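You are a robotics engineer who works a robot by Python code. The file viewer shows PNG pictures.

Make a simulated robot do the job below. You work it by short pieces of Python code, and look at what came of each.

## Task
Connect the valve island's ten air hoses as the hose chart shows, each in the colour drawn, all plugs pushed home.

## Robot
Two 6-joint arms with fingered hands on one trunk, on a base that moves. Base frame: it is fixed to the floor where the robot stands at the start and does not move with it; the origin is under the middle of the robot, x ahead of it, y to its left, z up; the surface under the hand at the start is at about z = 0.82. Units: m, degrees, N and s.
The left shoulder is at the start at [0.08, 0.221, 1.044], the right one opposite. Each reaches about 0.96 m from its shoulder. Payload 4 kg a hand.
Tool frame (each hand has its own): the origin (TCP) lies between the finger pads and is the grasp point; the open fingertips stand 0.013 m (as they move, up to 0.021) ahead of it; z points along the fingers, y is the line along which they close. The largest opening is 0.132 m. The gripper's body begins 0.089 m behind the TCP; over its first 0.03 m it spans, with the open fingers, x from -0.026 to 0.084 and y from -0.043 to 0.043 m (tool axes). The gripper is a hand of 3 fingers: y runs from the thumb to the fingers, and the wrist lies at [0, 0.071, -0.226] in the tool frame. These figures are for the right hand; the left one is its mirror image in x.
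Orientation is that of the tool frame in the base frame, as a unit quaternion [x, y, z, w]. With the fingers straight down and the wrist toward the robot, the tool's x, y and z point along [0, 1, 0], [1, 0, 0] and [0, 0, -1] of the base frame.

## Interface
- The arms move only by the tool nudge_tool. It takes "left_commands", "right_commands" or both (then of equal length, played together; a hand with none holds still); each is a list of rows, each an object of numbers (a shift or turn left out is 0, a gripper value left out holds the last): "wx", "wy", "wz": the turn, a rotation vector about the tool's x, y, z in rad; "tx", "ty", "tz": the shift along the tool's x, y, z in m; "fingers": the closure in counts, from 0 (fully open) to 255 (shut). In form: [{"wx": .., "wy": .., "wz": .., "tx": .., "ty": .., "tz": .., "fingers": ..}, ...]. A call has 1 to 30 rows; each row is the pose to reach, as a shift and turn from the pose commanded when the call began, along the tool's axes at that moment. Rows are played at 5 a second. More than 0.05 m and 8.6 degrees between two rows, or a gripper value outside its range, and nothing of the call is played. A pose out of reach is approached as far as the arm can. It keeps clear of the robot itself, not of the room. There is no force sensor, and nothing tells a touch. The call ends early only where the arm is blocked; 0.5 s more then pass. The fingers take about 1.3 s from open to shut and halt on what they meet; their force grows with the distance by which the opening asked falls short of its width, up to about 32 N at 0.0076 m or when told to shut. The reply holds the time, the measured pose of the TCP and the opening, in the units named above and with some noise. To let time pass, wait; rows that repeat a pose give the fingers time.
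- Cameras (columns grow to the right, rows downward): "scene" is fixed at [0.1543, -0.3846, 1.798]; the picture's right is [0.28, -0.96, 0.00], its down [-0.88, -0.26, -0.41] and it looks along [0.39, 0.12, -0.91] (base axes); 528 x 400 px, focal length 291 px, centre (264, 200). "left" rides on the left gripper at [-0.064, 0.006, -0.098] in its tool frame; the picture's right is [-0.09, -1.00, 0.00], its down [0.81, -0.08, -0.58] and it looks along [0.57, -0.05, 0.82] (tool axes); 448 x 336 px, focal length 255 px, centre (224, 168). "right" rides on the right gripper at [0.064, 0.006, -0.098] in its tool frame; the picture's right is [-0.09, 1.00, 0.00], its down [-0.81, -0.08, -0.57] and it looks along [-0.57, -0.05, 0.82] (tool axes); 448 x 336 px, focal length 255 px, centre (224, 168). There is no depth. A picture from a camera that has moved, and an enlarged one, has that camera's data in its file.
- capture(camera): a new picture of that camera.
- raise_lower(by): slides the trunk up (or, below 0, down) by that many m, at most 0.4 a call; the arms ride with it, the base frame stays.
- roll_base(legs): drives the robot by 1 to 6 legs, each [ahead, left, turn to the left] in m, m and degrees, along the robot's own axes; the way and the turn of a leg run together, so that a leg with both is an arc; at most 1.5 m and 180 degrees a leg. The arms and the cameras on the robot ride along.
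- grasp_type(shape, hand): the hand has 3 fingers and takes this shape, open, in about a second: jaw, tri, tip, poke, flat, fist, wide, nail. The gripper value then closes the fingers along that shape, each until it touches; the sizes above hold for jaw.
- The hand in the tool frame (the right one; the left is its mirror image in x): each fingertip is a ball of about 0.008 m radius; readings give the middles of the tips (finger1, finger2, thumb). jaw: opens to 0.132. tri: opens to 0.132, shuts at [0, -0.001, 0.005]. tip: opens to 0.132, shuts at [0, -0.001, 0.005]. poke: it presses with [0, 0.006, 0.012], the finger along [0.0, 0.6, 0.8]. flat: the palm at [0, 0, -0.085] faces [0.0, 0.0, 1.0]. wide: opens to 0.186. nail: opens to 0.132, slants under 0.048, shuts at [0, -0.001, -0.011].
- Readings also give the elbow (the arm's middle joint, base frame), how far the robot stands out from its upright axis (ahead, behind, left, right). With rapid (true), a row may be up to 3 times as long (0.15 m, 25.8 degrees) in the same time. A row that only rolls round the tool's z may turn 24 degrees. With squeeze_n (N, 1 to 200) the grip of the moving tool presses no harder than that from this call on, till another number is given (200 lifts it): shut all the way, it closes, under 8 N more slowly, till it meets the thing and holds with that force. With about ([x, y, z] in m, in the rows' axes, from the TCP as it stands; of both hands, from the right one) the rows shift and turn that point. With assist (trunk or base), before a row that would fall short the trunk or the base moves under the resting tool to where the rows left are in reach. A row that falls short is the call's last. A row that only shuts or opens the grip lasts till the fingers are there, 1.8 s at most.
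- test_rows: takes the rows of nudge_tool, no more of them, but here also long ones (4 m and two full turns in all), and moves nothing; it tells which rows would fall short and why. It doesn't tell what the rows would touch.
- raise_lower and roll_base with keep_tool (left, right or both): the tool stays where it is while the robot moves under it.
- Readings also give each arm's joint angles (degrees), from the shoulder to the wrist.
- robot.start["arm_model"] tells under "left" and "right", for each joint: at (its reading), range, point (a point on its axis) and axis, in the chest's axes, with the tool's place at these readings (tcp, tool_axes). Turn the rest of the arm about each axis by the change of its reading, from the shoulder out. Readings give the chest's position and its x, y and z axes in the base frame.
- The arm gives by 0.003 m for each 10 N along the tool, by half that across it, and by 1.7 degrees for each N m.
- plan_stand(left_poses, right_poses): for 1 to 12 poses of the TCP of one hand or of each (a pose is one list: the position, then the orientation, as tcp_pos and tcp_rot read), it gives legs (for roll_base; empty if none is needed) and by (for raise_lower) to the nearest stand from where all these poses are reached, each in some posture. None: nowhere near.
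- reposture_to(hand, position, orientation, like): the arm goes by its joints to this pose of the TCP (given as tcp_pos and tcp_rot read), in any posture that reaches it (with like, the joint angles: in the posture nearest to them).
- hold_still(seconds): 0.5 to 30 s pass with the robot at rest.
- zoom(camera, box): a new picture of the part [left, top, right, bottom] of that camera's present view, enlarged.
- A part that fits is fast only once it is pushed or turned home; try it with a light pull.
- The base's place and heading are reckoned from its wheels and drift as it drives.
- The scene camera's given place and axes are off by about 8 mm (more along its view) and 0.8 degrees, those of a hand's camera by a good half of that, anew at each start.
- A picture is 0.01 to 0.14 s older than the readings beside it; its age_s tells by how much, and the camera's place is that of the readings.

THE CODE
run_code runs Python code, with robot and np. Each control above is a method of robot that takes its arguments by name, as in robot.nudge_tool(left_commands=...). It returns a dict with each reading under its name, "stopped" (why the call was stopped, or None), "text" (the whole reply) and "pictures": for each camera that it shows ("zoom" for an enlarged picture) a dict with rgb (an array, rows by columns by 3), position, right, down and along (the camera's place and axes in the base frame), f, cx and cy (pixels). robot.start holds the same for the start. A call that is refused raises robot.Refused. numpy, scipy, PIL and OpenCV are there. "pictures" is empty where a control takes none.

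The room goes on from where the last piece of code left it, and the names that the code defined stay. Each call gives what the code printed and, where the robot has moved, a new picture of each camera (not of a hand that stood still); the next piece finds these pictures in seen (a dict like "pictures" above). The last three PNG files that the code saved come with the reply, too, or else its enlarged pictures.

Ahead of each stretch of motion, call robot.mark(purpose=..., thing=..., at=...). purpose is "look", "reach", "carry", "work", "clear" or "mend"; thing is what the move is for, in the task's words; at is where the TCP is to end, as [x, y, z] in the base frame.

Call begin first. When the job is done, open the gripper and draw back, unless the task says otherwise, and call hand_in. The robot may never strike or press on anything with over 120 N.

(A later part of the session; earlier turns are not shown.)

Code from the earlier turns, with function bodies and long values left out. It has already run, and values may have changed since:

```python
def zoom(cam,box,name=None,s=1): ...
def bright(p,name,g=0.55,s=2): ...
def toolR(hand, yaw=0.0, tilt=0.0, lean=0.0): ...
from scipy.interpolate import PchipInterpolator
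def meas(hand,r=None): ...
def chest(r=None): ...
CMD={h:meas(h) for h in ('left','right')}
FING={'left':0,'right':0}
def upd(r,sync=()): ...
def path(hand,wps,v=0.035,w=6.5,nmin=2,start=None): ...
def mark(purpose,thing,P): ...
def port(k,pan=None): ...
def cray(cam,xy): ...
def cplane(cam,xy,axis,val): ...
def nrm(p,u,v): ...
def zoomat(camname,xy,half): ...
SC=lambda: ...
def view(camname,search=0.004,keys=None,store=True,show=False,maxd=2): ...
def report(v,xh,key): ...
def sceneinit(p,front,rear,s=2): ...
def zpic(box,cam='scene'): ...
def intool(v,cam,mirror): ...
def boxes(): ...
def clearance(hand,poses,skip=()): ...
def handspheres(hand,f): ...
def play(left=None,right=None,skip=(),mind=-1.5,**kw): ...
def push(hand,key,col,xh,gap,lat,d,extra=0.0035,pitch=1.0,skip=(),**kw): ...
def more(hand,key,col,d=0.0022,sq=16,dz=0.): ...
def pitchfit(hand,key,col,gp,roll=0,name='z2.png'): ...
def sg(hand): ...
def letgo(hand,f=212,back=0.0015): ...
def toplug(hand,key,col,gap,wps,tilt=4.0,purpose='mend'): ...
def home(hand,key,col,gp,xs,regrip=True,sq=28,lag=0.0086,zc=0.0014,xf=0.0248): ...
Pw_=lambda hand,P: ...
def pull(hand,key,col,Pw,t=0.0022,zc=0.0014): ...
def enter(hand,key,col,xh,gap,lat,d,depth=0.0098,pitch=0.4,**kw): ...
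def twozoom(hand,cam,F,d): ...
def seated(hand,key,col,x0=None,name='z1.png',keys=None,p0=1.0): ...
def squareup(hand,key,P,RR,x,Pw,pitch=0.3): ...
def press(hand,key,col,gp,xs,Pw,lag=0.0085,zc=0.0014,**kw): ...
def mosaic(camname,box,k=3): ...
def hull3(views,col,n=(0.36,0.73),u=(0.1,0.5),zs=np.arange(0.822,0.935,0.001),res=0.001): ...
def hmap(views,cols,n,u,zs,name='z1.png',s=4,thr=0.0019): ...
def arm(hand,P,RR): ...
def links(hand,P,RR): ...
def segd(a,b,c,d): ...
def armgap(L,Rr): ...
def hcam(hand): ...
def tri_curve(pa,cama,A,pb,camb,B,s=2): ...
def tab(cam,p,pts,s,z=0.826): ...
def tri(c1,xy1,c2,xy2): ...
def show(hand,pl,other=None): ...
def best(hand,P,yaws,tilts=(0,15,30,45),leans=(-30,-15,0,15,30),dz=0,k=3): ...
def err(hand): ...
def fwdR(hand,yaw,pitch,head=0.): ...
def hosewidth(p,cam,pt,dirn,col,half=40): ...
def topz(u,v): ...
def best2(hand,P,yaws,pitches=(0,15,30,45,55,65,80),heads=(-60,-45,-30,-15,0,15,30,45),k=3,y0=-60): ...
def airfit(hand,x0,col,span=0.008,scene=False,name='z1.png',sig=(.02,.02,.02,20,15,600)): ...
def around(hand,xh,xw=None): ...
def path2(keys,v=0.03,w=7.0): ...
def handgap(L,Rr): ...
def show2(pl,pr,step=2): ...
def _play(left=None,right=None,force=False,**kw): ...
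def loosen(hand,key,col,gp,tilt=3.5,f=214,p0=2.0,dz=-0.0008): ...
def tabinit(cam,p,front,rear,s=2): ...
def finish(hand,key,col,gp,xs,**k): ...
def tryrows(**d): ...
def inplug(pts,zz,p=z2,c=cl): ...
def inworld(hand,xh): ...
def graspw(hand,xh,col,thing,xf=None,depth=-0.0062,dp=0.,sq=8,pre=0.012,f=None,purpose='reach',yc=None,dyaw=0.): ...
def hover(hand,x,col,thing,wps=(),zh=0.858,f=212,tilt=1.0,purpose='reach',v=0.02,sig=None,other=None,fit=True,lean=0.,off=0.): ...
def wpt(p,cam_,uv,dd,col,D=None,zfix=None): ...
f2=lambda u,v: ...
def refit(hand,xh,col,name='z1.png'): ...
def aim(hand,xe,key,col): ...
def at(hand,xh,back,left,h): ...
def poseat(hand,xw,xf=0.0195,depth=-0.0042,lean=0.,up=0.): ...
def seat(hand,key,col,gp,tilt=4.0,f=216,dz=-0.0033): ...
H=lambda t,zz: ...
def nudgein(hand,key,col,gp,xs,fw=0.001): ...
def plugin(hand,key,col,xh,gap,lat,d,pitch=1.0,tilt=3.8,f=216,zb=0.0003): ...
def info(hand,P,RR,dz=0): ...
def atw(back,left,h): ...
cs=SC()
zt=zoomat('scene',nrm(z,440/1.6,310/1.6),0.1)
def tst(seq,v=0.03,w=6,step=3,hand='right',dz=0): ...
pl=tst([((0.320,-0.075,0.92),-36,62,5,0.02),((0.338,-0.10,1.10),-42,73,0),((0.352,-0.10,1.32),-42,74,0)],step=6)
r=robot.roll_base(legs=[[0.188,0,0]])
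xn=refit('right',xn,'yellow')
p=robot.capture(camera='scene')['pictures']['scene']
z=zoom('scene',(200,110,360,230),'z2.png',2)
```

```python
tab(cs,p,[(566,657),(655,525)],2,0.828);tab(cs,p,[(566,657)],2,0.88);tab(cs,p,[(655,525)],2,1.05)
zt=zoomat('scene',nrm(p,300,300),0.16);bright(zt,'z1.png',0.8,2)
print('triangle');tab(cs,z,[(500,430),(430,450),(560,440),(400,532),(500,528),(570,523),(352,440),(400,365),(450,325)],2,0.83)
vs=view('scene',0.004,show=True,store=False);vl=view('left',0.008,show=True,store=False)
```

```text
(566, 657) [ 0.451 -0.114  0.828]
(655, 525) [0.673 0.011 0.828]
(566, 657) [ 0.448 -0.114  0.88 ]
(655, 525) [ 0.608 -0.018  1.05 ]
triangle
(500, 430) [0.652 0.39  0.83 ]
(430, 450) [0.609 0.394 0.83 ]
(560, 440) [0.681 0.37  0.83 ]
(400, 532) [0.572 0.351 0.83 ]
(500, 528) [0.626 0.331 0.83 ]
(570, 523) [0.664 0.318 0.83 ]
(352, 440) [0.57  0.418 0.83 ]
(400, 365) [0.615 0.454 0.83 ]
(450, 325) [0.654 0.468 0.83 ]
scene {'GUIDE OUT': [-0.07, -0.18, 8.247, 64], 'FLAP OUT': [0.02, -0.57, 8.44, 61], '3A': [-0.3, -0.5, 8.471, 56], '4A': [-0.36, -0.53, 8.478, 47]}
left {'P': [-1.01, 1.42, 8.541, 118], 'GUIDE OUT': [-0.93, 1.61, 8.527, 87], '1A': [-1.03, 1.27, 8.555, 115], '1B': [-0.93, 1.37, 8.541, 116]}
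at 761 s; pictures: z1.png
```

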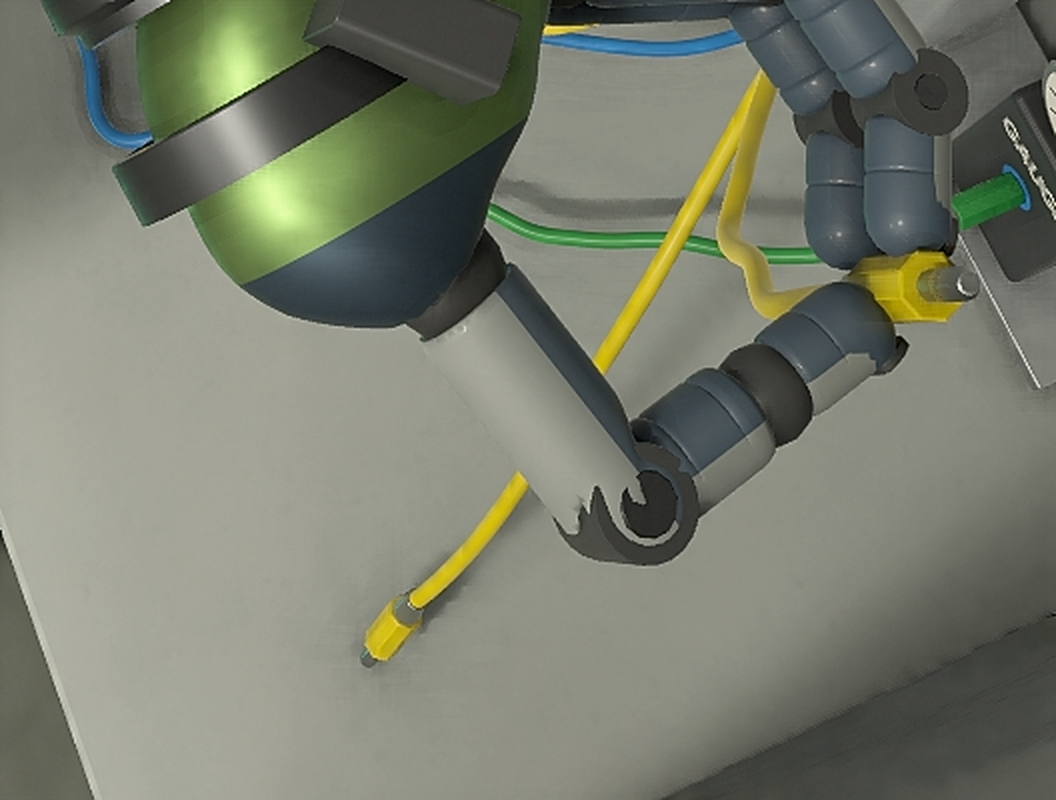

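```python
for y,t,l in [(0,70,0),(15,70,0),(30,70,0),(30,60,0),(30,60,-20),(30,70,-20),(15,70,-20),(20,60,-30)]:
    print(y,t,l,[info('right',np.array(P),toolR('right',y,t,l))[:2] for P in ((0.56,-0.09,1.37),(0.56,-0.05,1.15))])
print()
for dz in (0,-0.09,-0.14,-0.18):
    print(dz,[(y,t,(lambda i:i and i[:2])(info('right',np.array([0.61,0.37,0.822]),toolR('right',y,t,0),dz))) for y,t in [(30,5),(45,5),(45,15),(30,20)]])
```

```text
0 70 0 [(-6, [14.0, -12.0, 153.0, -28.0, -71.0, -86.0]), (23, [3.0, -29.0, 124.0, -61.0, -44.0, -39.0])]
15 70 0 [(-5, [30.0, -10.0, 152.0, 4.0, -67.0, -106.0]), (23, [20.0, -29.0, 124.0, -17.0, -22.0, -85.0])]
30 70 0 [(1, [41.0, -4.0, 146.0, 30.0, -72.0, -122.0]), (23, [34.0, -24.0, 121.0, 44.0, -32.0, -149.0])]
30 60 0 [(-1, [38.0, 2.0, 148.0, 22.0, -85.0, -122.0]), (21, [30.0, -22.0, 126.0, 24.0, -40.0, -135.0])]
30 60 -20 [(-3, [34.0, -8.0, 150.0, 19.0, -63.0, -136.0]), (21, [25.0, -27.0, 124.0, 27.0, -17.0, -151.0])]
30 70 -20 [(0, [40.0, -12.0, 147.0, 33.0, -52.0, -141.0]), (10, [31.0, -27.0, 118.0, 80.0, -17.0, 162.0])]
15 70 -20 [(-4, [26.0, -17.0, 151.0, -4.0, -45.0, -115.0]), (26, [14.0, -31.0, 121.0, -84.0, -14.0, -34.0])]
20 60 -30 [(-5, [23.0, -15.0, 152.0, -7.0, -48.0, -126.0]), (24, [11.0, -30.0, 123.0, -80.0, -17.0, -52.0])]

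0 [(30, 5, None), (45, 5, None), (45, 15, None), (30, 20, None)]
-0.09 [(30, 5, (25, [-44.0, 39.0, 27.0, -41.0, -77.0, -60.0])), (45, 5, (38, [-44.0, 32.0, 40.0, -42.0, -71.0, -75.0])), (45, 15, (48, [-44.0, 23.0, 53.0, -44.0, -67.0, -72.0])), (30, 20, (41, [-46.0, 24.0, 51.0, -46.0, -74.0, -54.0]))]
-0.14 [(30, 5, (27, [-44.0, 32.0, 48.0, -40.0, -88.0, -70.0])), (45, 5, (35, [-44.0, 28.0, 56.0, -40.0, -80.0, -83.0])), (45, 15, (40, [-44.0, 20.0, 66.0, -41.0, -75.0, -79.0])), (30, 20, (33, [-46.0, 21.0, 64.0, -44.0, -82.0, -62.0]))]
-0.18 [(30, 5, (21, [-44.0, 30.0, 58.0, -40.0, -94.0, -75.0])), (45, 5, (29, [-44.0, 26.0, 64.0, -40.0, -86.0, -88.0])), (45, 15, (35, [-44.0, 19.0, 74.0, -40.0, -80.0, -84.0])), (30, 20, (28, [-46.0, 20.0, 72.0, -44.0, -87.0, -67.0]))]
at 761 s; pictures: none, as the robot has not moved
```

```python
pl=tst([((0.555,-0.10,1.365),-32,73,0,0.015),((0.612,-0.085,1.375),28,69,0,0.02)],w=4.5,step=4)
mark('mend','yellow hose onto the bench',pl[-1][0])
r=play(right=pl);print(r['right_fingertips'])
xn=refit('right',xn,'yellow')
p=robot.capture(camera='scene')['pictures']['scene'];bright(p,'sc.png',0.7,2)
zt=zoomat('scene',nrm(p,325,270),0.22);bright(zt,'z2.png',0.8,2)
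```

```text
[ 0.539 -0.1    1.327] (10, [-13.0, -8.0, 137.0, -84.0, -102.0, -49.0], 'elbow', [0.14, 0.03, 1.2], 'wrist', [0.42, 0.09, 1.39])
[ 0.559 -0.1    1.366] (2, [-8.0, -6.0, 145.0, -72.0, -92.0, -61.0], 'elbow', [0.15, 0.03, 1.2], 'wrist', [0.4, 0.07, 1.43])
[ 0.577 -0.098  1.371] (-2, [4.0, -9.0, 149.0, -49.0, -77.0, -73.0], 'elbow', [0.14, 0.03, 1.2], 'wrist', [0.38, 0.01, 1.44])
[ 0.594 -0.093  1.374] (-2, [18.0, -7.0, 149.0, -18.0, -68.0, -92.0], 'elbow', [0.15, 0.03, 1.2], 'wrist', [0.38, -0.04, 1.45])
[ 0.608 -0.087  1.375] (3, [30.0, -1.0, 144.0, 11.0, -69.0, -111.0], 'elbow', [0.18, 0.01, 1.2], 'wrist', [0.39, -0.1, 1.45])
[ 0.612 -0.085  1.375] (6, [32.0, 2.0, 141.0, 19.0, -71.0, -116.0], 'elbow', [0.19, 0.01, 1.2], 'wrist', [0.39, -0.12, 1.46])
19 right hand would fall short: row 8, 9, 10, 11, 12, 13, 14, 15, 16, 17, 18, 19 (row 8: joint 3 at its end (1 is at the shoulder); short by 0.005 m and 6.0 degrees; another posture of the arm reaches the last pose; with assist the robot looks for a place from which the rows are in reach)
[ 0.5389 -0.1004  1.3272] wrist [0.4206 0.0945 1.3899] [ -13.   -8.    0.  137.  -84. -102.  -49.] 255
[ 0.5435 -0.1003  1.3409] wrist [0.4175 0.0894 1.4045] [ -13.   -7.    0.  139.  -82. -100.  -52.] 255
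[ 0.5491 -0.1002  1.3561] wrist [0.4138 0.0826 1.4208] [-11.  -6.   0. 141. -79. -98. -56.] 255
[ 0.5542 -0.1     1.3646] wrist [0.4101 0.0755 1.4304] [-10.  -5.   0. 143. -77. -95. -59.] 255
[ 0.559  -0.0998  1.3663] wrist [0.4032 0.065  1.433 ] [ -8.  -6.   0. 145. -72. -92. -61.] 255
[ 0.5637 -0.0994  1.3678] wrist [0.3964 0.0533 1.4353] [ -5.  -7.   0. 146. -67. -88. -63.] 255
[ 0.5684 -0.0989  1.3691] wrist [0.3905 0.0409 1.4375] [ -2.  -8.   0. 147. -61. -84. -66.] 255
[ 0.573  -0.0983  1.3702] wrist [0.3855 0.0279 1.4396] [  1.  -8.   0. 148. -55. -80. -69.] 255
[ 0.5774 -0.0975  1.3712] wrist [0.3815 0.0144 1.4416] [  4.  -9.   0. 149. -49. -77. -73.] 255
[ 0.5818 -0.0966  1.372 ] wrist [0.3784 0.0004 1.4435] [  8.  -9.   0. 149. -41. -74. -77.] 255
[ 0.5861 -0.0956  1.3728] wrist [ 0.3764 -0.014   1.4454] [ 11.  -8.   0. 149. -34. -71. -82.] 255
[ 0.5902 -0.0945  1.3734] wrist [ 0.3754 -0.0287  1.4471] [ 15.  -8.   0. 149. -26. -70. -87.] 255
[ 0.5941 -0.0932  1.3739] wrist [ 0.3754 -0.0436  1.4487] [ 18.  -7.   0. 149. -18. -68. -92.] 255
[ 0.598  -0.0919  1.3743] wrist [ 0.3765 -0.0587  1.4503] [ 22.  -5.   0. 148. -10. -68. -97.] 255
[ 0.6016 -0.0904  1.3746] wrist [ 0.3787 -0.0738  1.4518] [  25.   -4.    0.  147.   -3.  -68. -102.] 255
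[ 0.6051 -0.0888  1.3748] wrist [ 0.382  -0.0889  1.4531] [  28.   -2.    0.  145.    5.  -69. -107.] 255
[ 0.6083 -0.0871  1.3749] wrist [ 0.3863 -0.1038  1.4544] [  30.   -1.    0.  144.   11.  -69. -111.] 255
[ 0.6108 -0.0857  1.375 ] wrist [ 0.3905 -0.1156  1.4554] [  32.    1.    0.  142.   16.  -70. -114.] 255
[ 0.612 -0.085  1.375] wrist [ 0.3928 -0.1215  1.4558] [  32.    2.    0.  141.   19.  -71. -116.] 255
Traceback (most recent call last):
  File "code341", line 4, in <module>
    r=play(right=pl);print(r['right_fingertips'])
  File "code56", line 12, in play
    return _play(left=left,right=right,**kw)
  File "code173", line 9, in _play
    if m<0.5 and not force: check(h,d[h],True);raise Exception('out of reach '+h)
                                               ^^^^^^^^^^^^^^^^^^^^^^^^^^^^^^^^^^
Exception: out of reach right
at 761 s; pictures: scene
```

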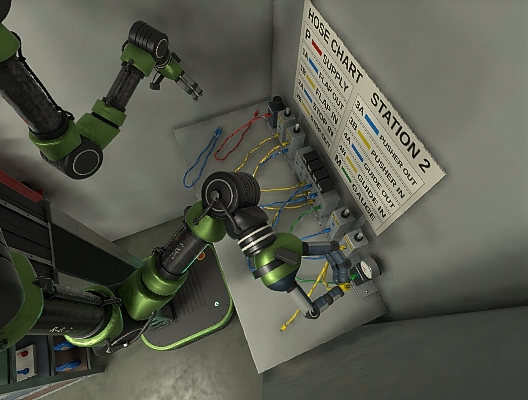

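```python
pl=tst([((0.588,-0.10,1.358),-28,73,0,0.015),((0.622,-0.092,1.365),2,71,0,0.02),((0.618,-0.085,1.365),28,69,0,0.02)],w=4.5,step=3)
if tryrows(right=pl).startswith('every'):
    mark('mend','yellow hose onto the bench',pl[-1][0])
    r=play(right=pl);print(r['right_fingertips'])
    xn=refit('right',xn,'yellow')
    p=robot.capture(camera='scene')['pictures']['scene'];bright(p,'sc.png',0.7,2)
    zt=zoomat('scene',nrm(p,325,270),0.22);bright(zt,'z2.png',0.8,2)
```

```text
[ 0.542 -0.1    1.325] (10, [-13.0, -8.0, 137.0, -83.0, -101.0, -48.0], 'elbow', [0.14, 0.03, 1.2], 'wrist', [0.42, 0.09, 1.39])
[ 0.577 -0.1    1.353] (8, [-9.0, -4.0, 139.0, -75.0, -93.0, -57.0], 'elbow', [0.17, 0.03, 1.2], 'wrist', [0.43, 0.07, 1.42])
[ 0.601 -0.099  1.361] (6, [-2.0, -4.0, 141.0, -62.0, -83.0, -64.0], 'elbow', [0.17, 0.03, 1.2], 'wrist', [0.42, 0.04, 1.43])
[ 0.617 -0.095  1.364] (4, [6.0, -4.0, 143.0, -43.0, -73.0, -75.0], 'elbow', [0.16, 0.03, 1.2], 'wrist', [0.41, 0.0, 1.44])
[ 0.622 -0.091  1.365] (3, [16.0, -4.0, 144.0, -21.0, -67.0, -89.0], 'elbow', [0.16, 0.03, 1.2], 'wrist', [0.4, -0.04, 1.44])
[ 0.621 -0.088  1.365] (5, [26.0, -2.0, 142.0, 3.0, -66.0, -105.0], 'elbow', [0.18, 0.02, 1.2], 'wrist', [0.4, -0.09, 1.44])
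[ 0.618 -0.085  1.365] (7, [32.0, 1.0, 140.0, 18.0, -69.0, -116.0], 'elbow', [0.19, 0.01, 1.2], 'wrist', [0.4, -0.12, 1.45])
[ 0.618 -0.085  1.365] (7, [32.0, 1.0, 140.0, 18.0, -69.0, -116.0], 'elbow', [0.19, 0.01, 1.2], 'wrist', [0.4, -0.12, 1.45])
19 every row is in reach
right at [ 0.6191 -0.0866  1.3636] err mm [ 1.1 -1.6 -1.4] deg [ 0.32 -0.03  0.07] open 0.0002
[[0.0119, 0.0016, -0.0125], [-0.0119, 0.0014, -0.0125], [0.0005, -0.0049, -0.0134]]
Traceback (most recent call last):
  File "code235", line 5, in refit
    x0=xh+np.r_[0,0,0.0003*dp,0,dp,0];x=inhand(hand,x0,col,span=0,name=None,sig=[.004,.003,.0012,5,3,600],quiet=True)
                                        ~~~~~~^^^^^^^^^^^^^^^^^^^^^^^^^^^^^^^^^^^^^^^^^^^^^^^^^^^^^^^^^^^^^^^^^^^^^^^
  File "code34", line 9, in inhand
    return fitplug([(z,cam)],x0,col,sig or [0.02,0.02,0.002,20,2,600],span,name,**k)
  File "code30", line 30, in fitplug
    c=[least_squares(f,np.r_[x[:5],r_]/U,x_scale=[1,1,1,2,2,10],max_nfev=25) for r_ in ((x[5],x[5]+11,x[5]-11,x[5]+22) if it>0 else (x[5],))]
       ~~~~~~~~~~~~~^^^^^^^^^^^^^^^^^^^^^^^^^^^^^^^^^^^^^^^^^^^^^^^^^^^^^^^^
  File "code30", line 28, in f
    o=np.concatenate(o);o=np.sign(o)*np.sqrt(np.log1p(o*o))*0.35
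ValueError: need at least one array to concatenate
at 765 s; pictures: scene, right, 1732_zoom.png
```

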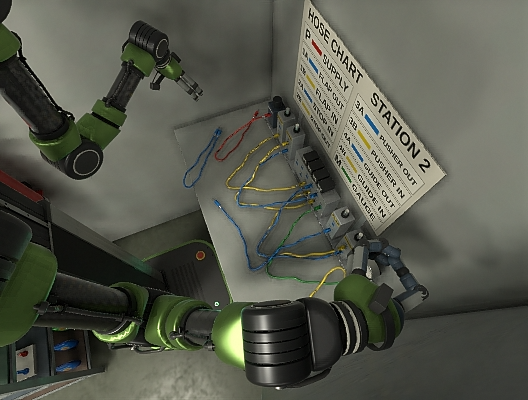

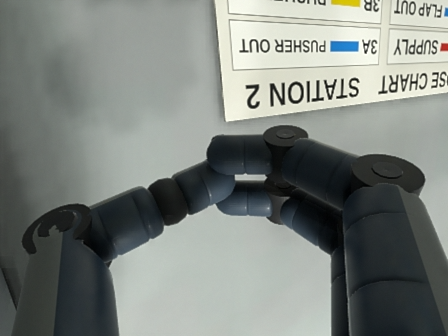

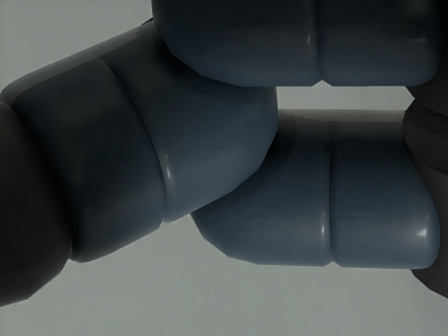

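```python
p=robot.capture(camera='scene')['pictures']['scene'];bright(p,'sc.png',0.7,2)
zt=zoom('scene',(230,220,406,353));bright(zt,'z2.png',0.6,2)
```

```text
at 765 s; pictures: sc.png, z2.png
```

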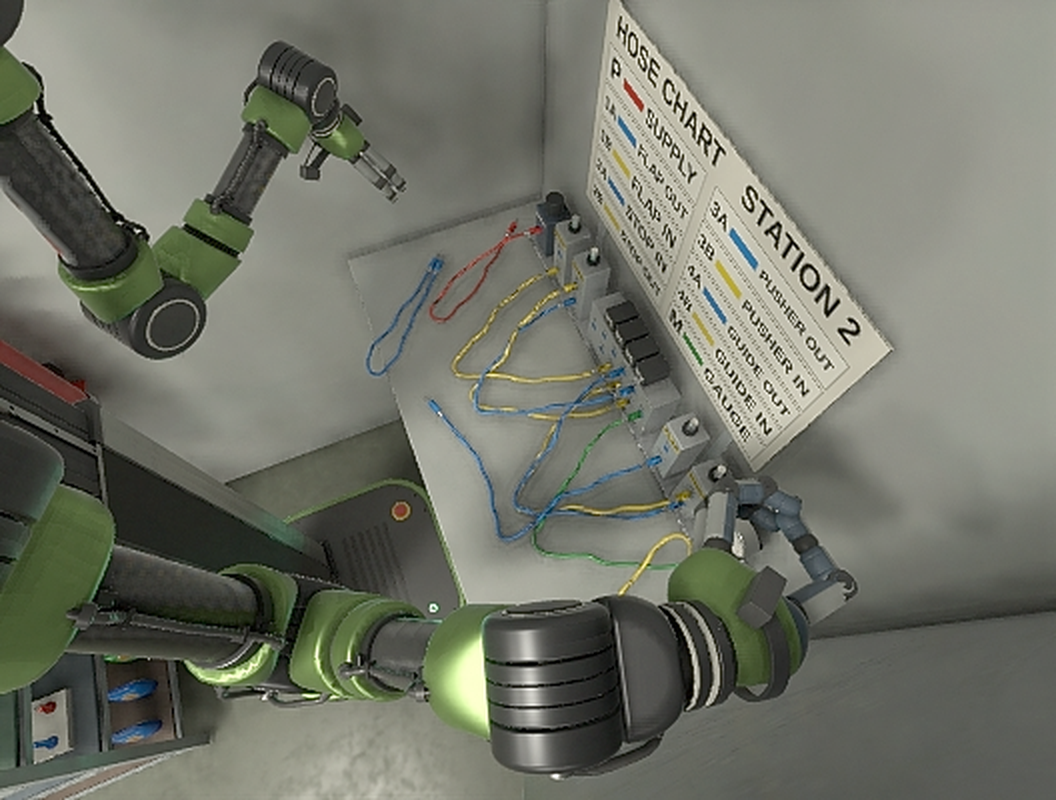

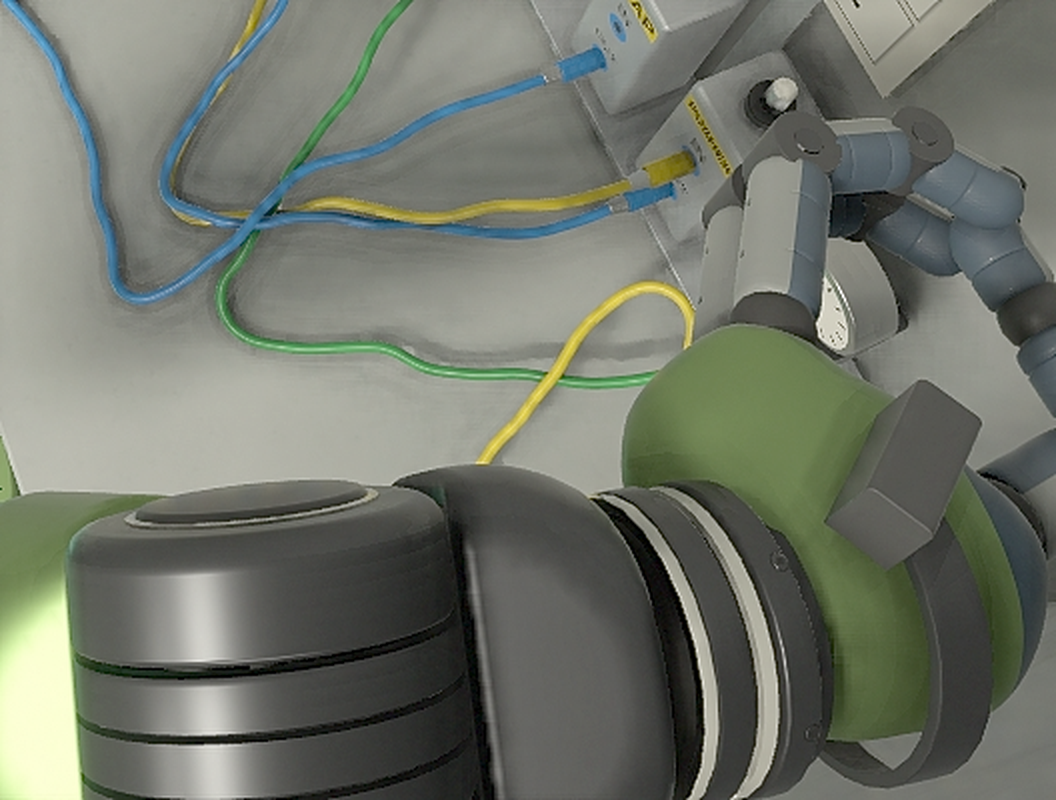

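```python
FING['right']=255
seq=[((0.61,-0.02,1.24),10,50,0),((0.57,0.10,1.05),-15,22,8)]
pl=path('right',[(np.array(s[0]),toolR('right',*s[1:4]),f,0.04) for s,f in zip(seq,(150,0))])
show('right',pl[::3]+[pl[-1]]);t=tryrows(right=pl);print(t)
if t.startswith('every'):
    mark('mend','yellow hose on the bench',pl[-1][0])
    r=play(right=pl)
    r=robot.grasp_type(shape='jaw',hand='right');upd(r);FING['right']=0;print(r['right_shape'],r['right_gripper_width'])
    p=robot.capture(camera='scene')['pictures']['scene'];bright(p,'sc.png',0.7,2)
    zt=zoom('scene',(230,245,406,378));bright(zt,'z2.png',0.7,2)
```

```text
[ 0.618 -0.08   1.354] [  29.   -0.  141.   14.  -69. -114.] 6 {}
[ 0.613 -0.038  1.273] [ 10.  -8. 140. -19. -72. -98.] 7 {}
[0.602 0.014 1.182] [ -7.  -7. 130. -40. -87. -80.] 17 {}
[0.581 0.074 1.088] [ -18.   -3.  116.  -42. -103.  -64.] 12 {}
[0.57 0.1  1.05] [ -21.   -1.  108.  -39. -108.  -57.] 7 {}
every row is in reach
right fingertips at the last pose, as now bent (base frame): [[0.431, -0.366, 1.057], [0.439, -0.387, 1.066], [0.428, -0.379, 1.061]]
right at [0.5691 0.0996 1.0487] err mm [-0.9 -0.4 -1.3] deg [-0.16 -0.18  0.01] open 0.1312
jaw 0.1321
at 769 s; pictures: scene, right, sc.png, z2.png
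```

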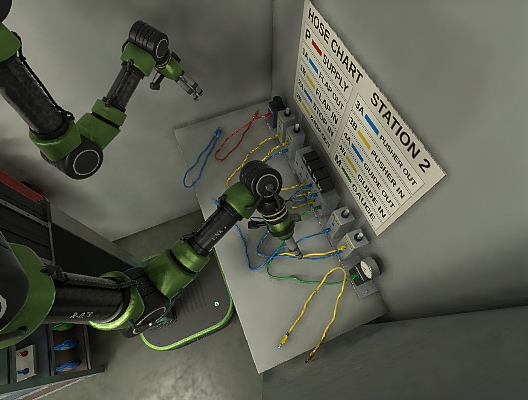

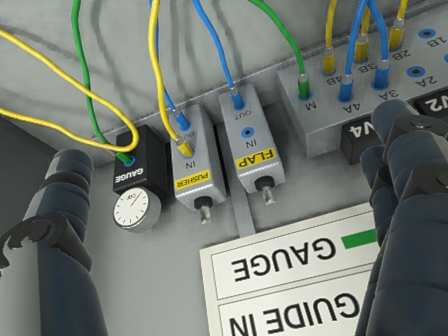

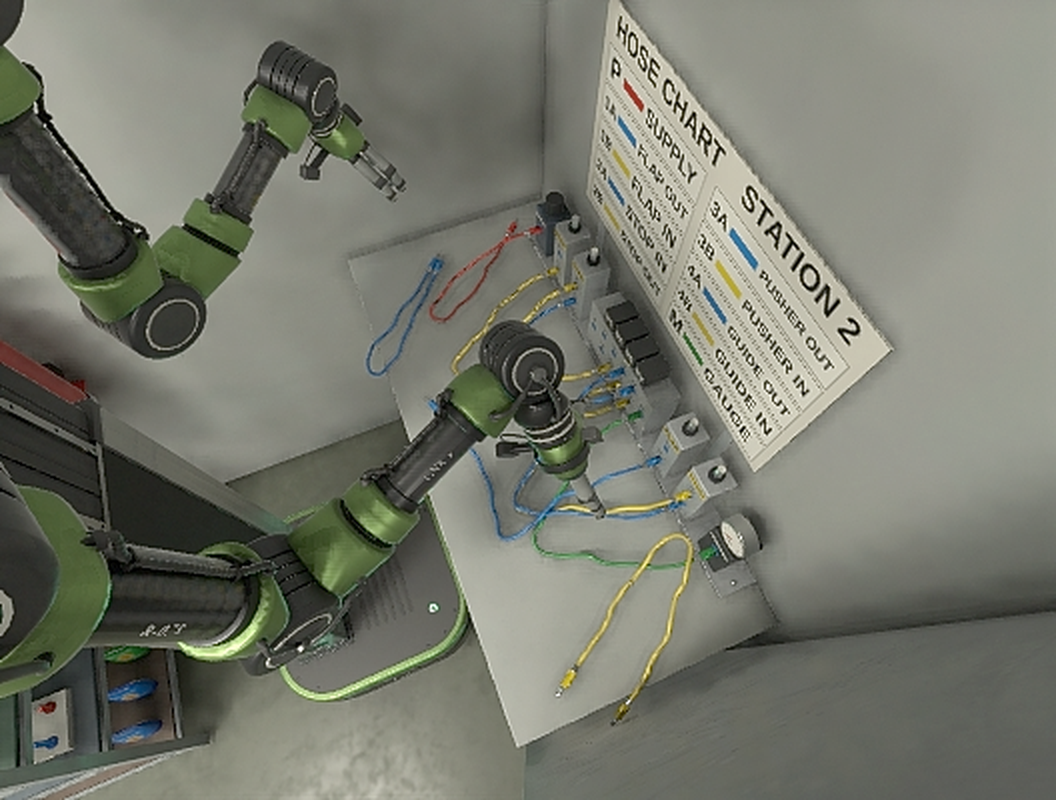

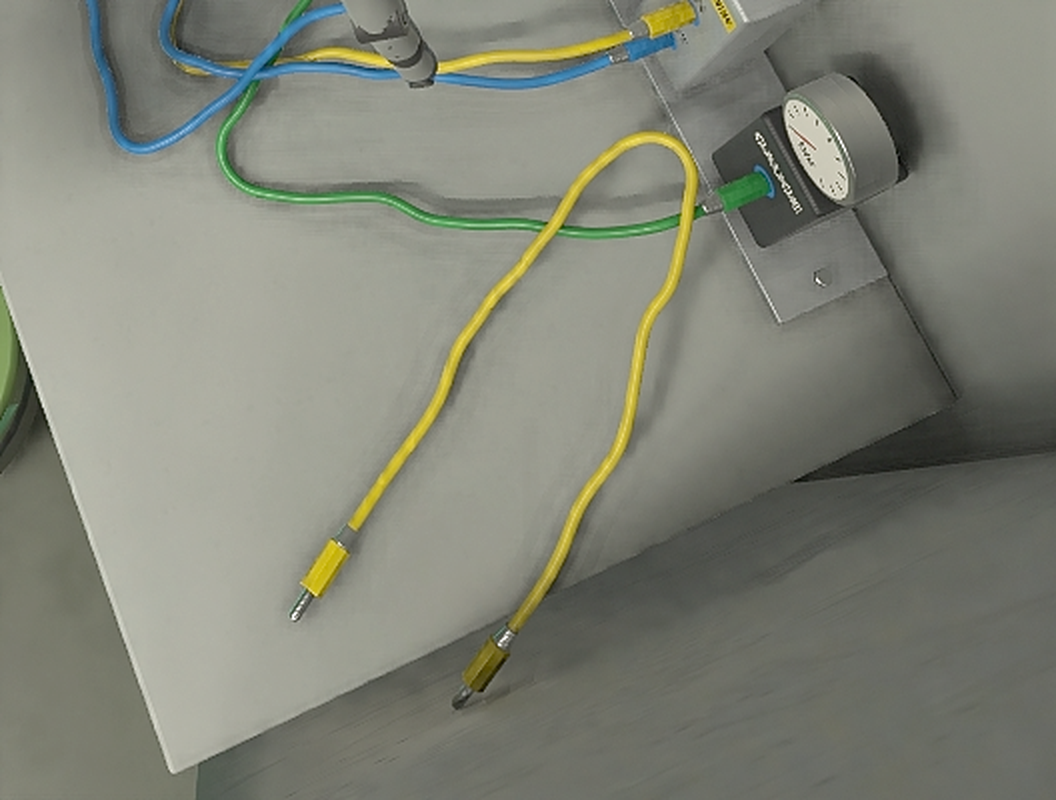

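```python
cR=hcam('right');zr=zoom('right',(0,40,200,190));bright(zr,'z1.png',0.8,2)
zs=zoom('scene',(306,255,372,305));bright(zs,'z2.png',0.8,2)
vr=view('right',0.008,show=True,store=False)
```

```text
right {'M': [-2.49, -0.54, 8.497, 81], 'GAUGE': [-2.24, 0.01, 8.585, 84], 'FLAP IN': [-2.38, -0.43, 8.464, 120], 'FLAP OUT': [-2.36, -0.33, 8.516, 86], 'PUSHER OUT': [-2.25, -0.16, 8.507, 83], '1B': [-2.25, -0.77, 8.438, 120], '2A': [-2.19, -0.81, 8.467, 120], '3A': [-2.27, -0.84, 8.532, 83], '4A': [-2.42, -0.67, 8.511, 81]}
at 769 s; pictures: z1.png, z2.png
```

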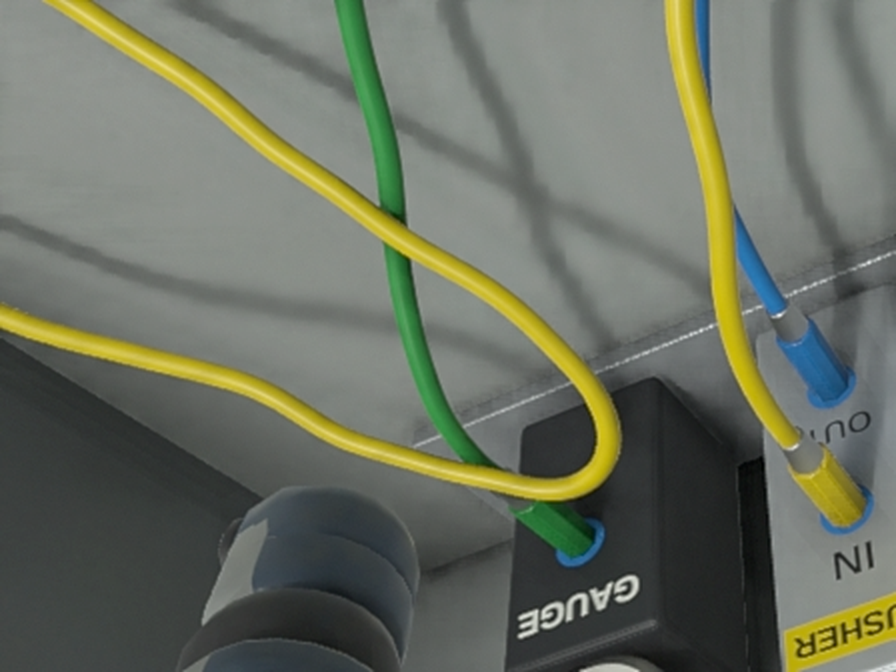

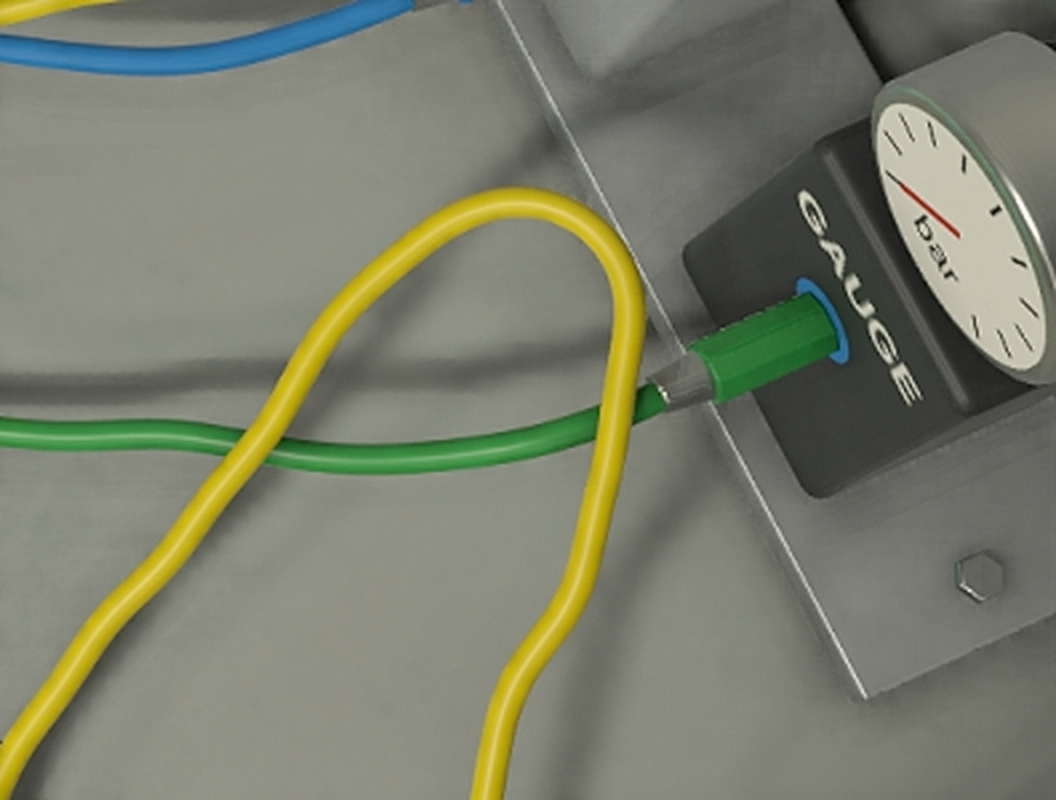

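```python
Bc=[(60,0),(180,72),(280,155),(395,235),(480,283),(545,340),(590,390),(607,430),(600,465),(575,485),(540,488),(490,480),(420,460),(340,438),(240,382),(130,354),(0,318)]
A=[(110,615),(190,525),(260,440),(340,310),(400,257),(460,215),(520,200),(575,217),(615,255),(628,310),(618,410),(590,550),(520,675)]
Cb=tri_curve(zs,cs,A,zr,cR,Bc)
tab(cs,zt,[(340,543),(312,590),(500,640),(472,686)],2,0.8287)
```

```text
(110, 615) [ 0.5594 -0.0652  0.9413] 0.2
(190, 525) [ 0.5805 -0.0567  0.9379] 0.2
(260, 440) [ 0.5991 -0.0485  0.9377] 0.1
(340, 310) [ 0.6222 -0.0341  0.9427] 0.1
(400, 257) [ 0.6377 -0.0296  0.9395] 0.1
(460, 215) [ 0.6538 -0.0265  0.9323] 0.1
(520, 200) [ 0.6723 -0.0262  0.9105] 0.0
(575, 217) [ 0.6821 -0.0329  0.9031] 1.5
(615, 255) [ 0.6926 -0.0401  0.8838] 0.0
(628, 310) [ 0.6838 -0.0516  0.9016] 0.0
(618, 410) [ 0.695  -0.0633  0.8308] 0.2
(590, 550) [ 0.6586 -0.087   0.8899] 0.0
(520, 675) [ 0.6622 -0.1     0.7904] 0.1
(340, 543) [ 0.453 -0.136  0.829]
(312, 590) [ 0.431 -0.15   0.829]
(500, 640) [ 0.507 -0.206  0.829]
(472, 686) [ 0.486 -0.219  0.829]
at 769 s; pictures: none, as the robot has not moved
```

```python
print(tri(cs,nrm(zs,130,220),cR,nrm(zr,395/2,235/2)),tri(cs,nrm(zs,309,205),cR,nrm(zr,245,240)))
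for a,d in [((180,72),(1,0.6)),((330,190),(1,0.7)),((480,283),(1,0.6)),((560,355),(0.75,0.75)),((607,435),(0,1)),((555,488),(1,0)),((420,460),(1,0.28)),((130,354),(1,0.25))]:
    print(a,wpt(zr,cR,(a[0]/2,a[1]/2),d,'yellow',D=0.0061))
print(cR[0],cs[0])
print(tri(cs,nrm(zs,822/2,322/2),cR,nrm(zr,580/2,542/2)),port('GAUGE'))
```

```text
(array([ 0.6149, -0.0433,  0.8735]), np.float64(0.0002540319972008916)) (array([ 0.6753, -0.0661,  0.8977]), np.float64(0.002960740831438433))
(180, 72) [ 0.5808 -0.081   0.829 ]
(330, 190) [ 0.6141 -0.0663  0.8431]
(480, 283) [ 0.6484 -0.0488  0.8554]
(560, 355) [ 0.6663 -0.0354  0.8733]
(607, 435) [ 0.6637 -0.0182  0.9123]
(555, 488) [ 0.6463 -0.0191  0.9412]
(420, 460) [ 0.6674 -0.0817  0.8909]
(130, 354) [ 0.6141 -0.1241  0.8741]
[0.4746 0.1204 1.1141] [ 0.3885 -0.117   1.8005]
(array([ 0.7195, -0.0679,  0.8928]), np.float64(0.0008067575063623511)) [ 0.7209 -0.0671  0.8913]
at 769 s; pictures: none, as the robot has not moved
```

```python
from scipy.optimize import least_squares
def onpl(cam,p_,pts,w):
    out=[]
    for a in pts:
        o,d=cray(cam,nrm(p_,a[0]/2,a[1]/2));nv=np.array([-w[1],-w[2],1.]);X0=np.array([0.66,-0.04,w[0]]);out.append(o+d*((X0-o)@nv)/(d@nv))
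    return np.array(out)
def dens(B,n=600):
    B=np.array(B,float);s=np.r_[0,np.cumsum(np.linalg.norm(np.diff(B,axis=0),axis=1))];return PchipInterpolator(s,B)(np.linspace(0,s[-1],n))
Bd=dens(Bc)
def res(w):
    X=onpl(cs,zs,A[2:11],w);Y=onpl(cR,zr,Bd,w);return np.linalg.norm(X[:,None]-Y[None],axis=2).min(1)*1e3
s_=least_squares(res,[0.895,0.35,0.1],x_scale=[0.002,0.05,0.05],diff_step=1e-3);print(s_.x,res(s_.x).round(2))
Cb=onpl(cs,zs,A[2:11],s_.x);print(Cb.round(4))
```

```text
[0.893  0.4251 0.0586] [0.15 0.14 0.2  0.5  1.47 1.55 1.14 0.38 0.73]
[[ 0.6148 -0.0433  0.8736]
 [ 0.638  -0.0285  0.8843]
 [ 0.6519 -0.0247  0.8905]
 [ 0.6648 -0.0227  0.8961]
 [ 0.6755 -0.0251  0.9005]
 [ 0.6828 -0.0324  0.9031]
 [ 0.6859 -0.0418  0.9039]
 [ 0.6835 -0.0517  0.9023]
 [ 0.674  -0.0669  0.8974]]
at 769 s; pictures: none, as the robot has not moved
```

```python
AP=np.array([0.6795,-0.0300,0.902]);Rb=toolR('right',-47,0,25)
Pg=AP-Rb[:,2]*0.004;Ph=Pg-Rb[:,2]*0.028
pl=path('right',[(np.array([0.63,0.01,0.985]),toolR('right',-35,8,20),190,0.035),(Ph,Rb,212,0.02)])
show('right',pl[::2]+[pl[-1],(Pg,Rb,212)]);t=tryrows(right=pl);print(t)
if t.startswith('every'):
    mark('mend','yellow hose bight',Ph)
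    r=play(right=pl)
    cR=hcam('right');zr=zoom('right',(120,40,340,205));bright(zr,'z1.png',0.8,2)
    zs2=zoom('scene',(306,240,394,306));bright(zs2,'z2.png',0.8,2)
```

```text
[0.574 0.093 1.046] [ -19.   -1.  107.  -38. -108.  -57.] 7 {}
[0.593 0.063 1.026] [ -11.    2.  102.  -32. -106.  -57.] 9 {}
[0.614 0.033 1.004] [  -4.    6.   95.  -26. -104.  -57.] 11 {}
[0.633 0.006 0.981] [   2.   10.   86.  -20. -102.  -56.] 13 {}
[ 0.651 -0.017  0.958] [  6.  14.  76. -16. -98. -55.] 17 {}
[ 0.666 -0.036  0.936] [ 10.  19.  66. -13. -94. -54.] 21 {}
[ 0.67  -0.039  0.931] [ 10.  20.  64. -12. -93. -53.] 22 {}
[ 0.678 -0.031  0.906] [  9.  23.  55. -12. -87. -51.] 28 {'GAUGE': 14.7, 'dial': 13.6, 'plug GAUGE': 11.8}
every row is in reach
right fingertips at the last pose, as now bent (base frame): [[0.462, -0.544, 0.957], [0.458, -0.568, 0.957], [0.326, -0.537, 0.895]]
right at [ 0.6705 -0.0387  0.9301] err mm [ 0.9  0.6 -0.9] deg [-0.02  0.15  0.05] open 0.0213
at 771 s; pictures: scene, right, z1.png, z2.png
```

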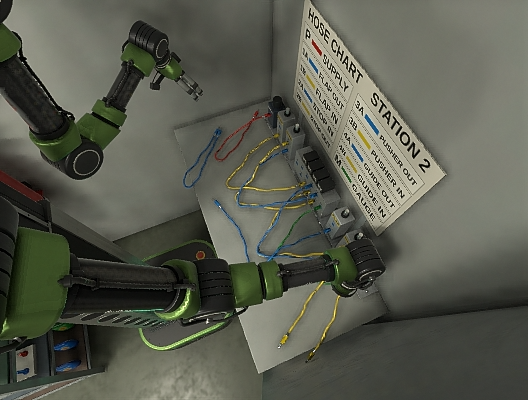

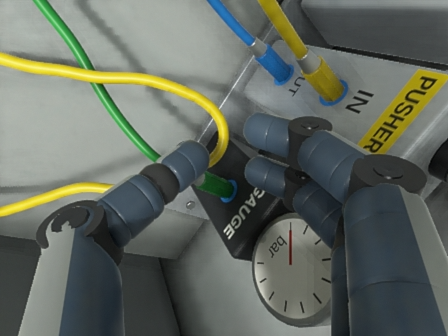

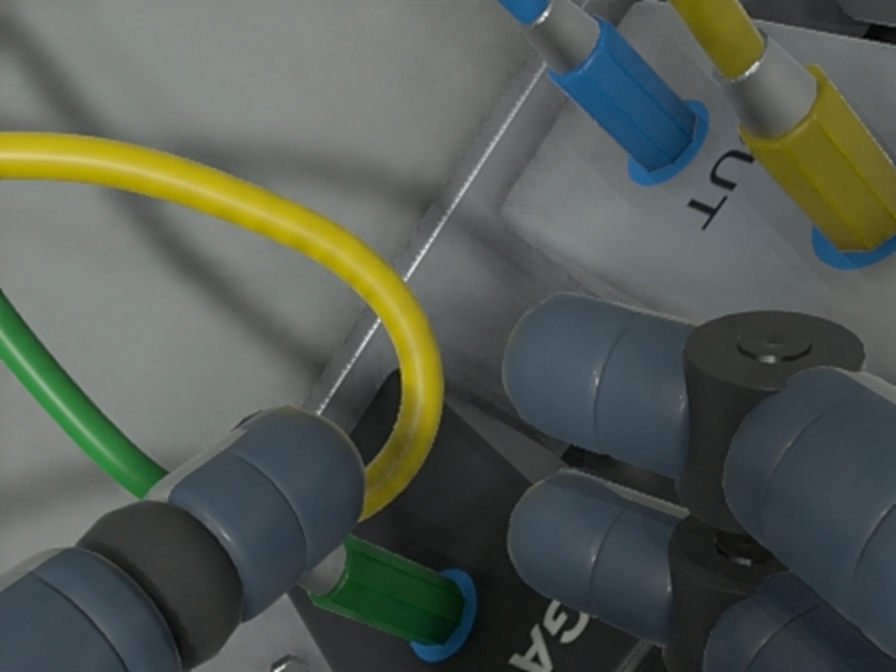

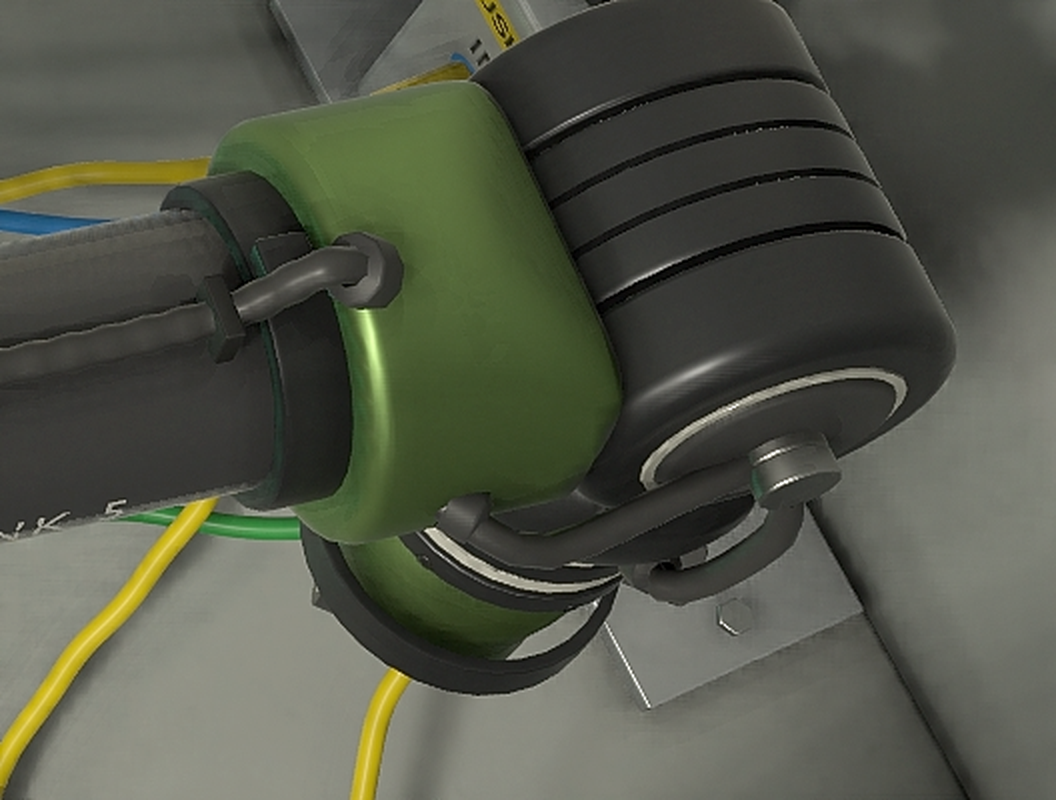

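```python
P,RR=meas('right')
for a,d in [((200,187),(1,0.38)),((330,247),(1,0.7)),((395,310),(0.55,0.85)),((421,380),(0,1)),((410,450),(-0.45,0.9))]:
    X=wpt(zr,cR,(a[0]/2,a[1]/2),d,'yellow',D=0.0061);print(a,X,(RR.T@(X-P)).round(4))
X=tri_curve(zr,cR,[(200,187),(330,247),(395,310),(421,380),(410,450)],zs,cs,A[3:11])
print(((X-P)@RR).round(4))
vr=view('right',0.008,show=True,store=False)
```

```text
(200, 187) [ 0.6507 -0.0283  0.8705] [ 0.021  -0.0318  0.051 ]
(330, 247) [ 0.6698 -0.0249  0.8772] [ 0.0104 -0.0142  0.0518]
(395, 310) [ 0.6822 -0.0274  0.8826] [ 0.0002 -0.0052  0.0499]
(421, 380) [ 0.6808 -0.0328  0.9005] [-0.0028 -0.002   0.0317]
(410, 450) [ 0.6924 -0.0446  0.8911] [-0.0194 -0.0055  0.0404]
(200, 187) [ 0.6444 -0.0267  0.8887] 0.1
(330, 247) [ 0.7395 -0.0341  0.737 ] 0.0
(395, 310) [ 0.6628 -0.0251  0.9143] 0.0
(421, 380) [ 0.6884 -0.0343  0.8895] 0.0
(410, 450) [ 0.6871 -0.0428  0.899 ] 0.1
[[ 0.0264 -0.0273  0.033 ]
 [-0.0441 -0.0326  0.1976]
 [ 0.0151 -0.0034  0.0159]
 [-0.0091 -0.0025  0.0436]
 [-0.0144 -0.0046  0.0321]]
right {'GAUGE': [-2.59, -2.55, 8.81, 74], 'PUSHER OUT': [-1.2, -2.88, 8.621, 85]}
at 771 s; pictures: 1764_zoom.png, 1765_zoom.png, 1766_zoom.png
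```

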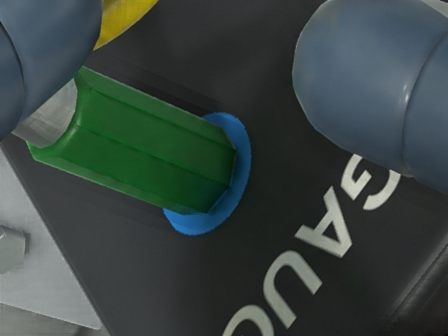

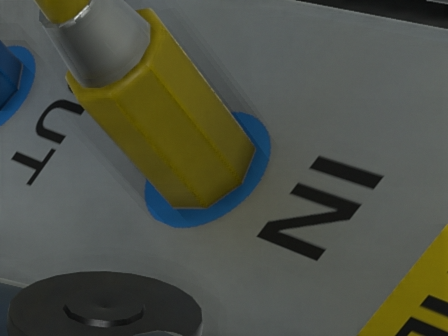

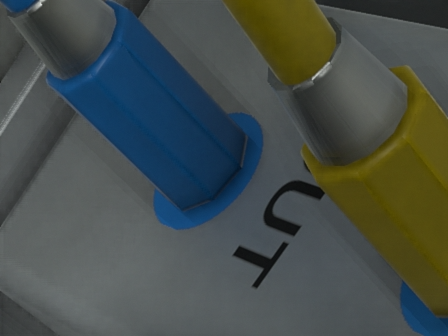

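```python
Bd2=dens([(0,152),(100,160),(200,187),(270,215),(330,247),(372,282),(400,318),(417,355),(421,390),(415,435),(398,472),(370,500)])
csS=(cs[0]+np.array([-0.002,-0.0015,0]),cs[1])
def res2(w):
    X=onpl(csS,zs,A[3:9],w);Y=onpl(cR,zr,Bd2,w);return np.linalg.norm(X[:,None]-Y[None],axis=2).min(1)*1e3
for w0 in ([0.893,0.42,0.06],[0.885,0.42,0.06],[0.9,0.42,0.06]):
    s2_=least_squares(lambda w:np.r_[res2(w),(w[1]-0.42)*8,(w[2]-0.06)*8],w0,x_scale=[0.002,0.05,0.05],diff_step=1e-3);print(s2_.x,res2(s2_.x).round(2))
Y=onpl(cR,zr,[(330,247),(400,318),(421,390),(398,472)],s2_.x);print(Y.round(4),((Y-P)@RR).round(4))
```

```text
[0.8924 0.4407 0.0536] [0.07 0.37 0.23 0.69 0.27 0.21]
[0.8925 0.4372 0.0521] [0.07 0.39 0.22 0.68 0.27 0.2 ]
[0.8924 0.445  0.0507] [0.08 0.36 0.23 0.69 0.28 0.18]
[[ 0.6615 -0.0242  0.8939]
 [ 0.6734 -0.027   0.899 ]
 [ 0.6808 -0.0338  0.902 ]
 [ 0.6846 -0.0457  0.903 ]] [[ 0.0166 -0.0122  0.0343]
 [ 0.0065 -0.0039  0.0325]
 [-0.0035 -0.002   0.0301]
 [-0.0148 -0.0063  0.0269]]
at 771 s; pictures: none, as the robot has not moved
```

```python
XA=P+RR@np.array([-0.002,-0.002,0.0305]);Rb2=toolR('right',-48,12,25)
Pg=XA-Rb2@np.array([0,0.001,0.0035])-err('right')
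pl=path('right',[(Pg-Rb2[:,2]*0.012,Rb2,212,0.01),(Pg,Rb2,212,0.006)],w=5)
show('right',pl[-2:]);mark('mend','yellow hose bight',Pg)
r=play(right=pl+[(Pg,Rb2,255)]*2,squeeze_n=20);print(r['right_fingertips'])
cR=hcam('right');zr=zoom('right',(120,60,320,210));bright(zr,'z1.png',0.8,2)
```

```text
[ 0.675 -0.034  0.907] [  6.  16.  65. -18. -85. -39.] 30 {'plug GAUGE': 11.1}
[ 0.677 -0.034  0.905] [  6.  16.  64. -18. -84. -39.] 31 {'plug GAUGE': 10.5}
right near: {'plug GAUGE': 10.5}
right at [ 0.6784 -0.0351  0.9038] err mm [ 1.6 -1.  -1.4] deg [0.21 0.1  0.02] open 0.0
[[0.0117, 0.007, 0.0068], [-0.0116, 0.0078, 0.0063], [0.0005, -0.0093, 0.0063]]
at 775 s; pictures: scene, right, z1.png
```

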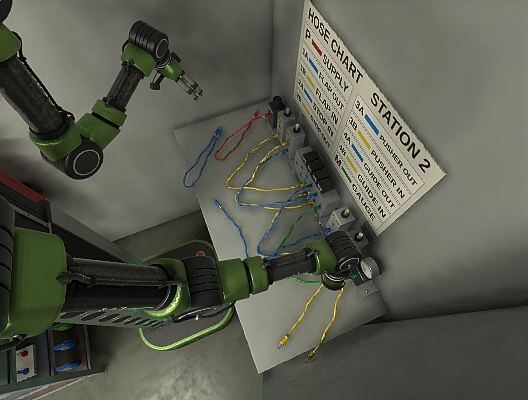

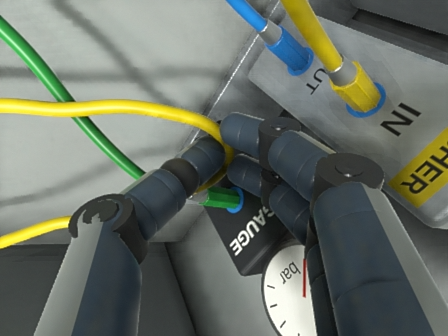

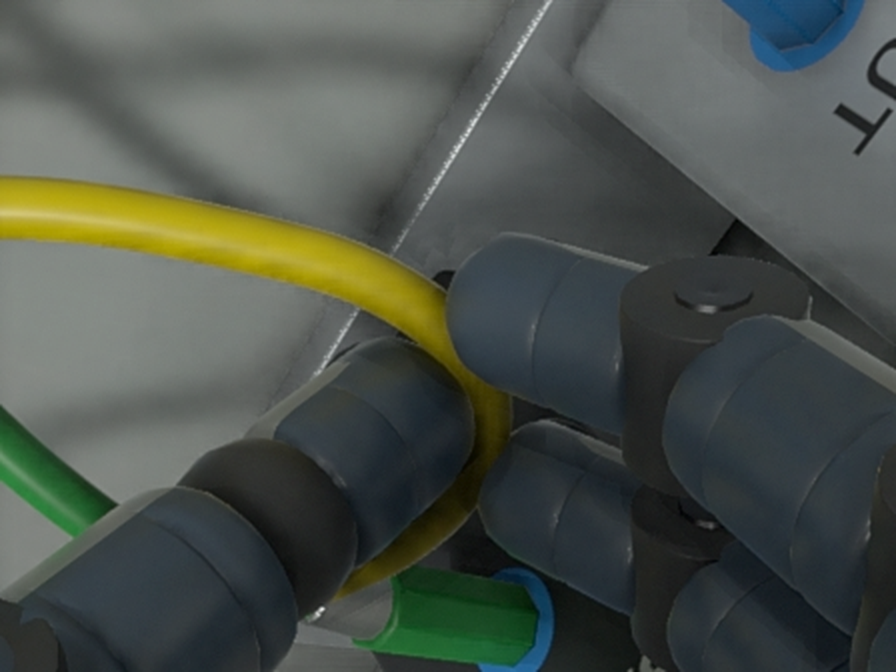

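```python
pl=path('right',[(np.array([0.668,-0.028,0.935]),toolR('right',-46,8,33),255,0.008),(np.array([0.655,-0.005,0.965]),toolR('right',-42,4,40),255,0.012)],w=4)
show('right',pl[::3]+pl[-1:]);mark('mend','yellow hose onto the free bench',pl[-1][0])
r=play(right=pl);print(r['right_fingertips'])
cR=hcam('right');zr=zoom('right',(120,60,320,210));bright(zr,'z1.png',0.8,2)
```

```text
[ 0.676 -0.034  0.908] [  6.  16.  65. -17. -84. -40.] 31 {'plug GAUGE': 11.8}
[ 0.67  -0.03   0.928] [  9.  13.  72. -11. -85. -47.] 30 {}
[ 0.66  -0.016  0.954] [ 12.  10.  79.  -4. -87. -55.] 28 {}
[ 0.655 -0.005  0.965] [ 12.   9.  82.  -2. -88. -58.] 27 {}
right near: {'plug GAUGE': 11.8}
right at [ 0.6562 -0.0055  0.965 ] err mm [ 1.2 -0.5 -0. ] deg [0.4  0.17 0.11] open 0.0
[[0.0119, 0.007, 0.0058], [-0.0122, 0.0073, 0.0063], [-0.0003, -0.0084, 0.0058]]
at 777 s; pictures: scene, right, z1.png
```

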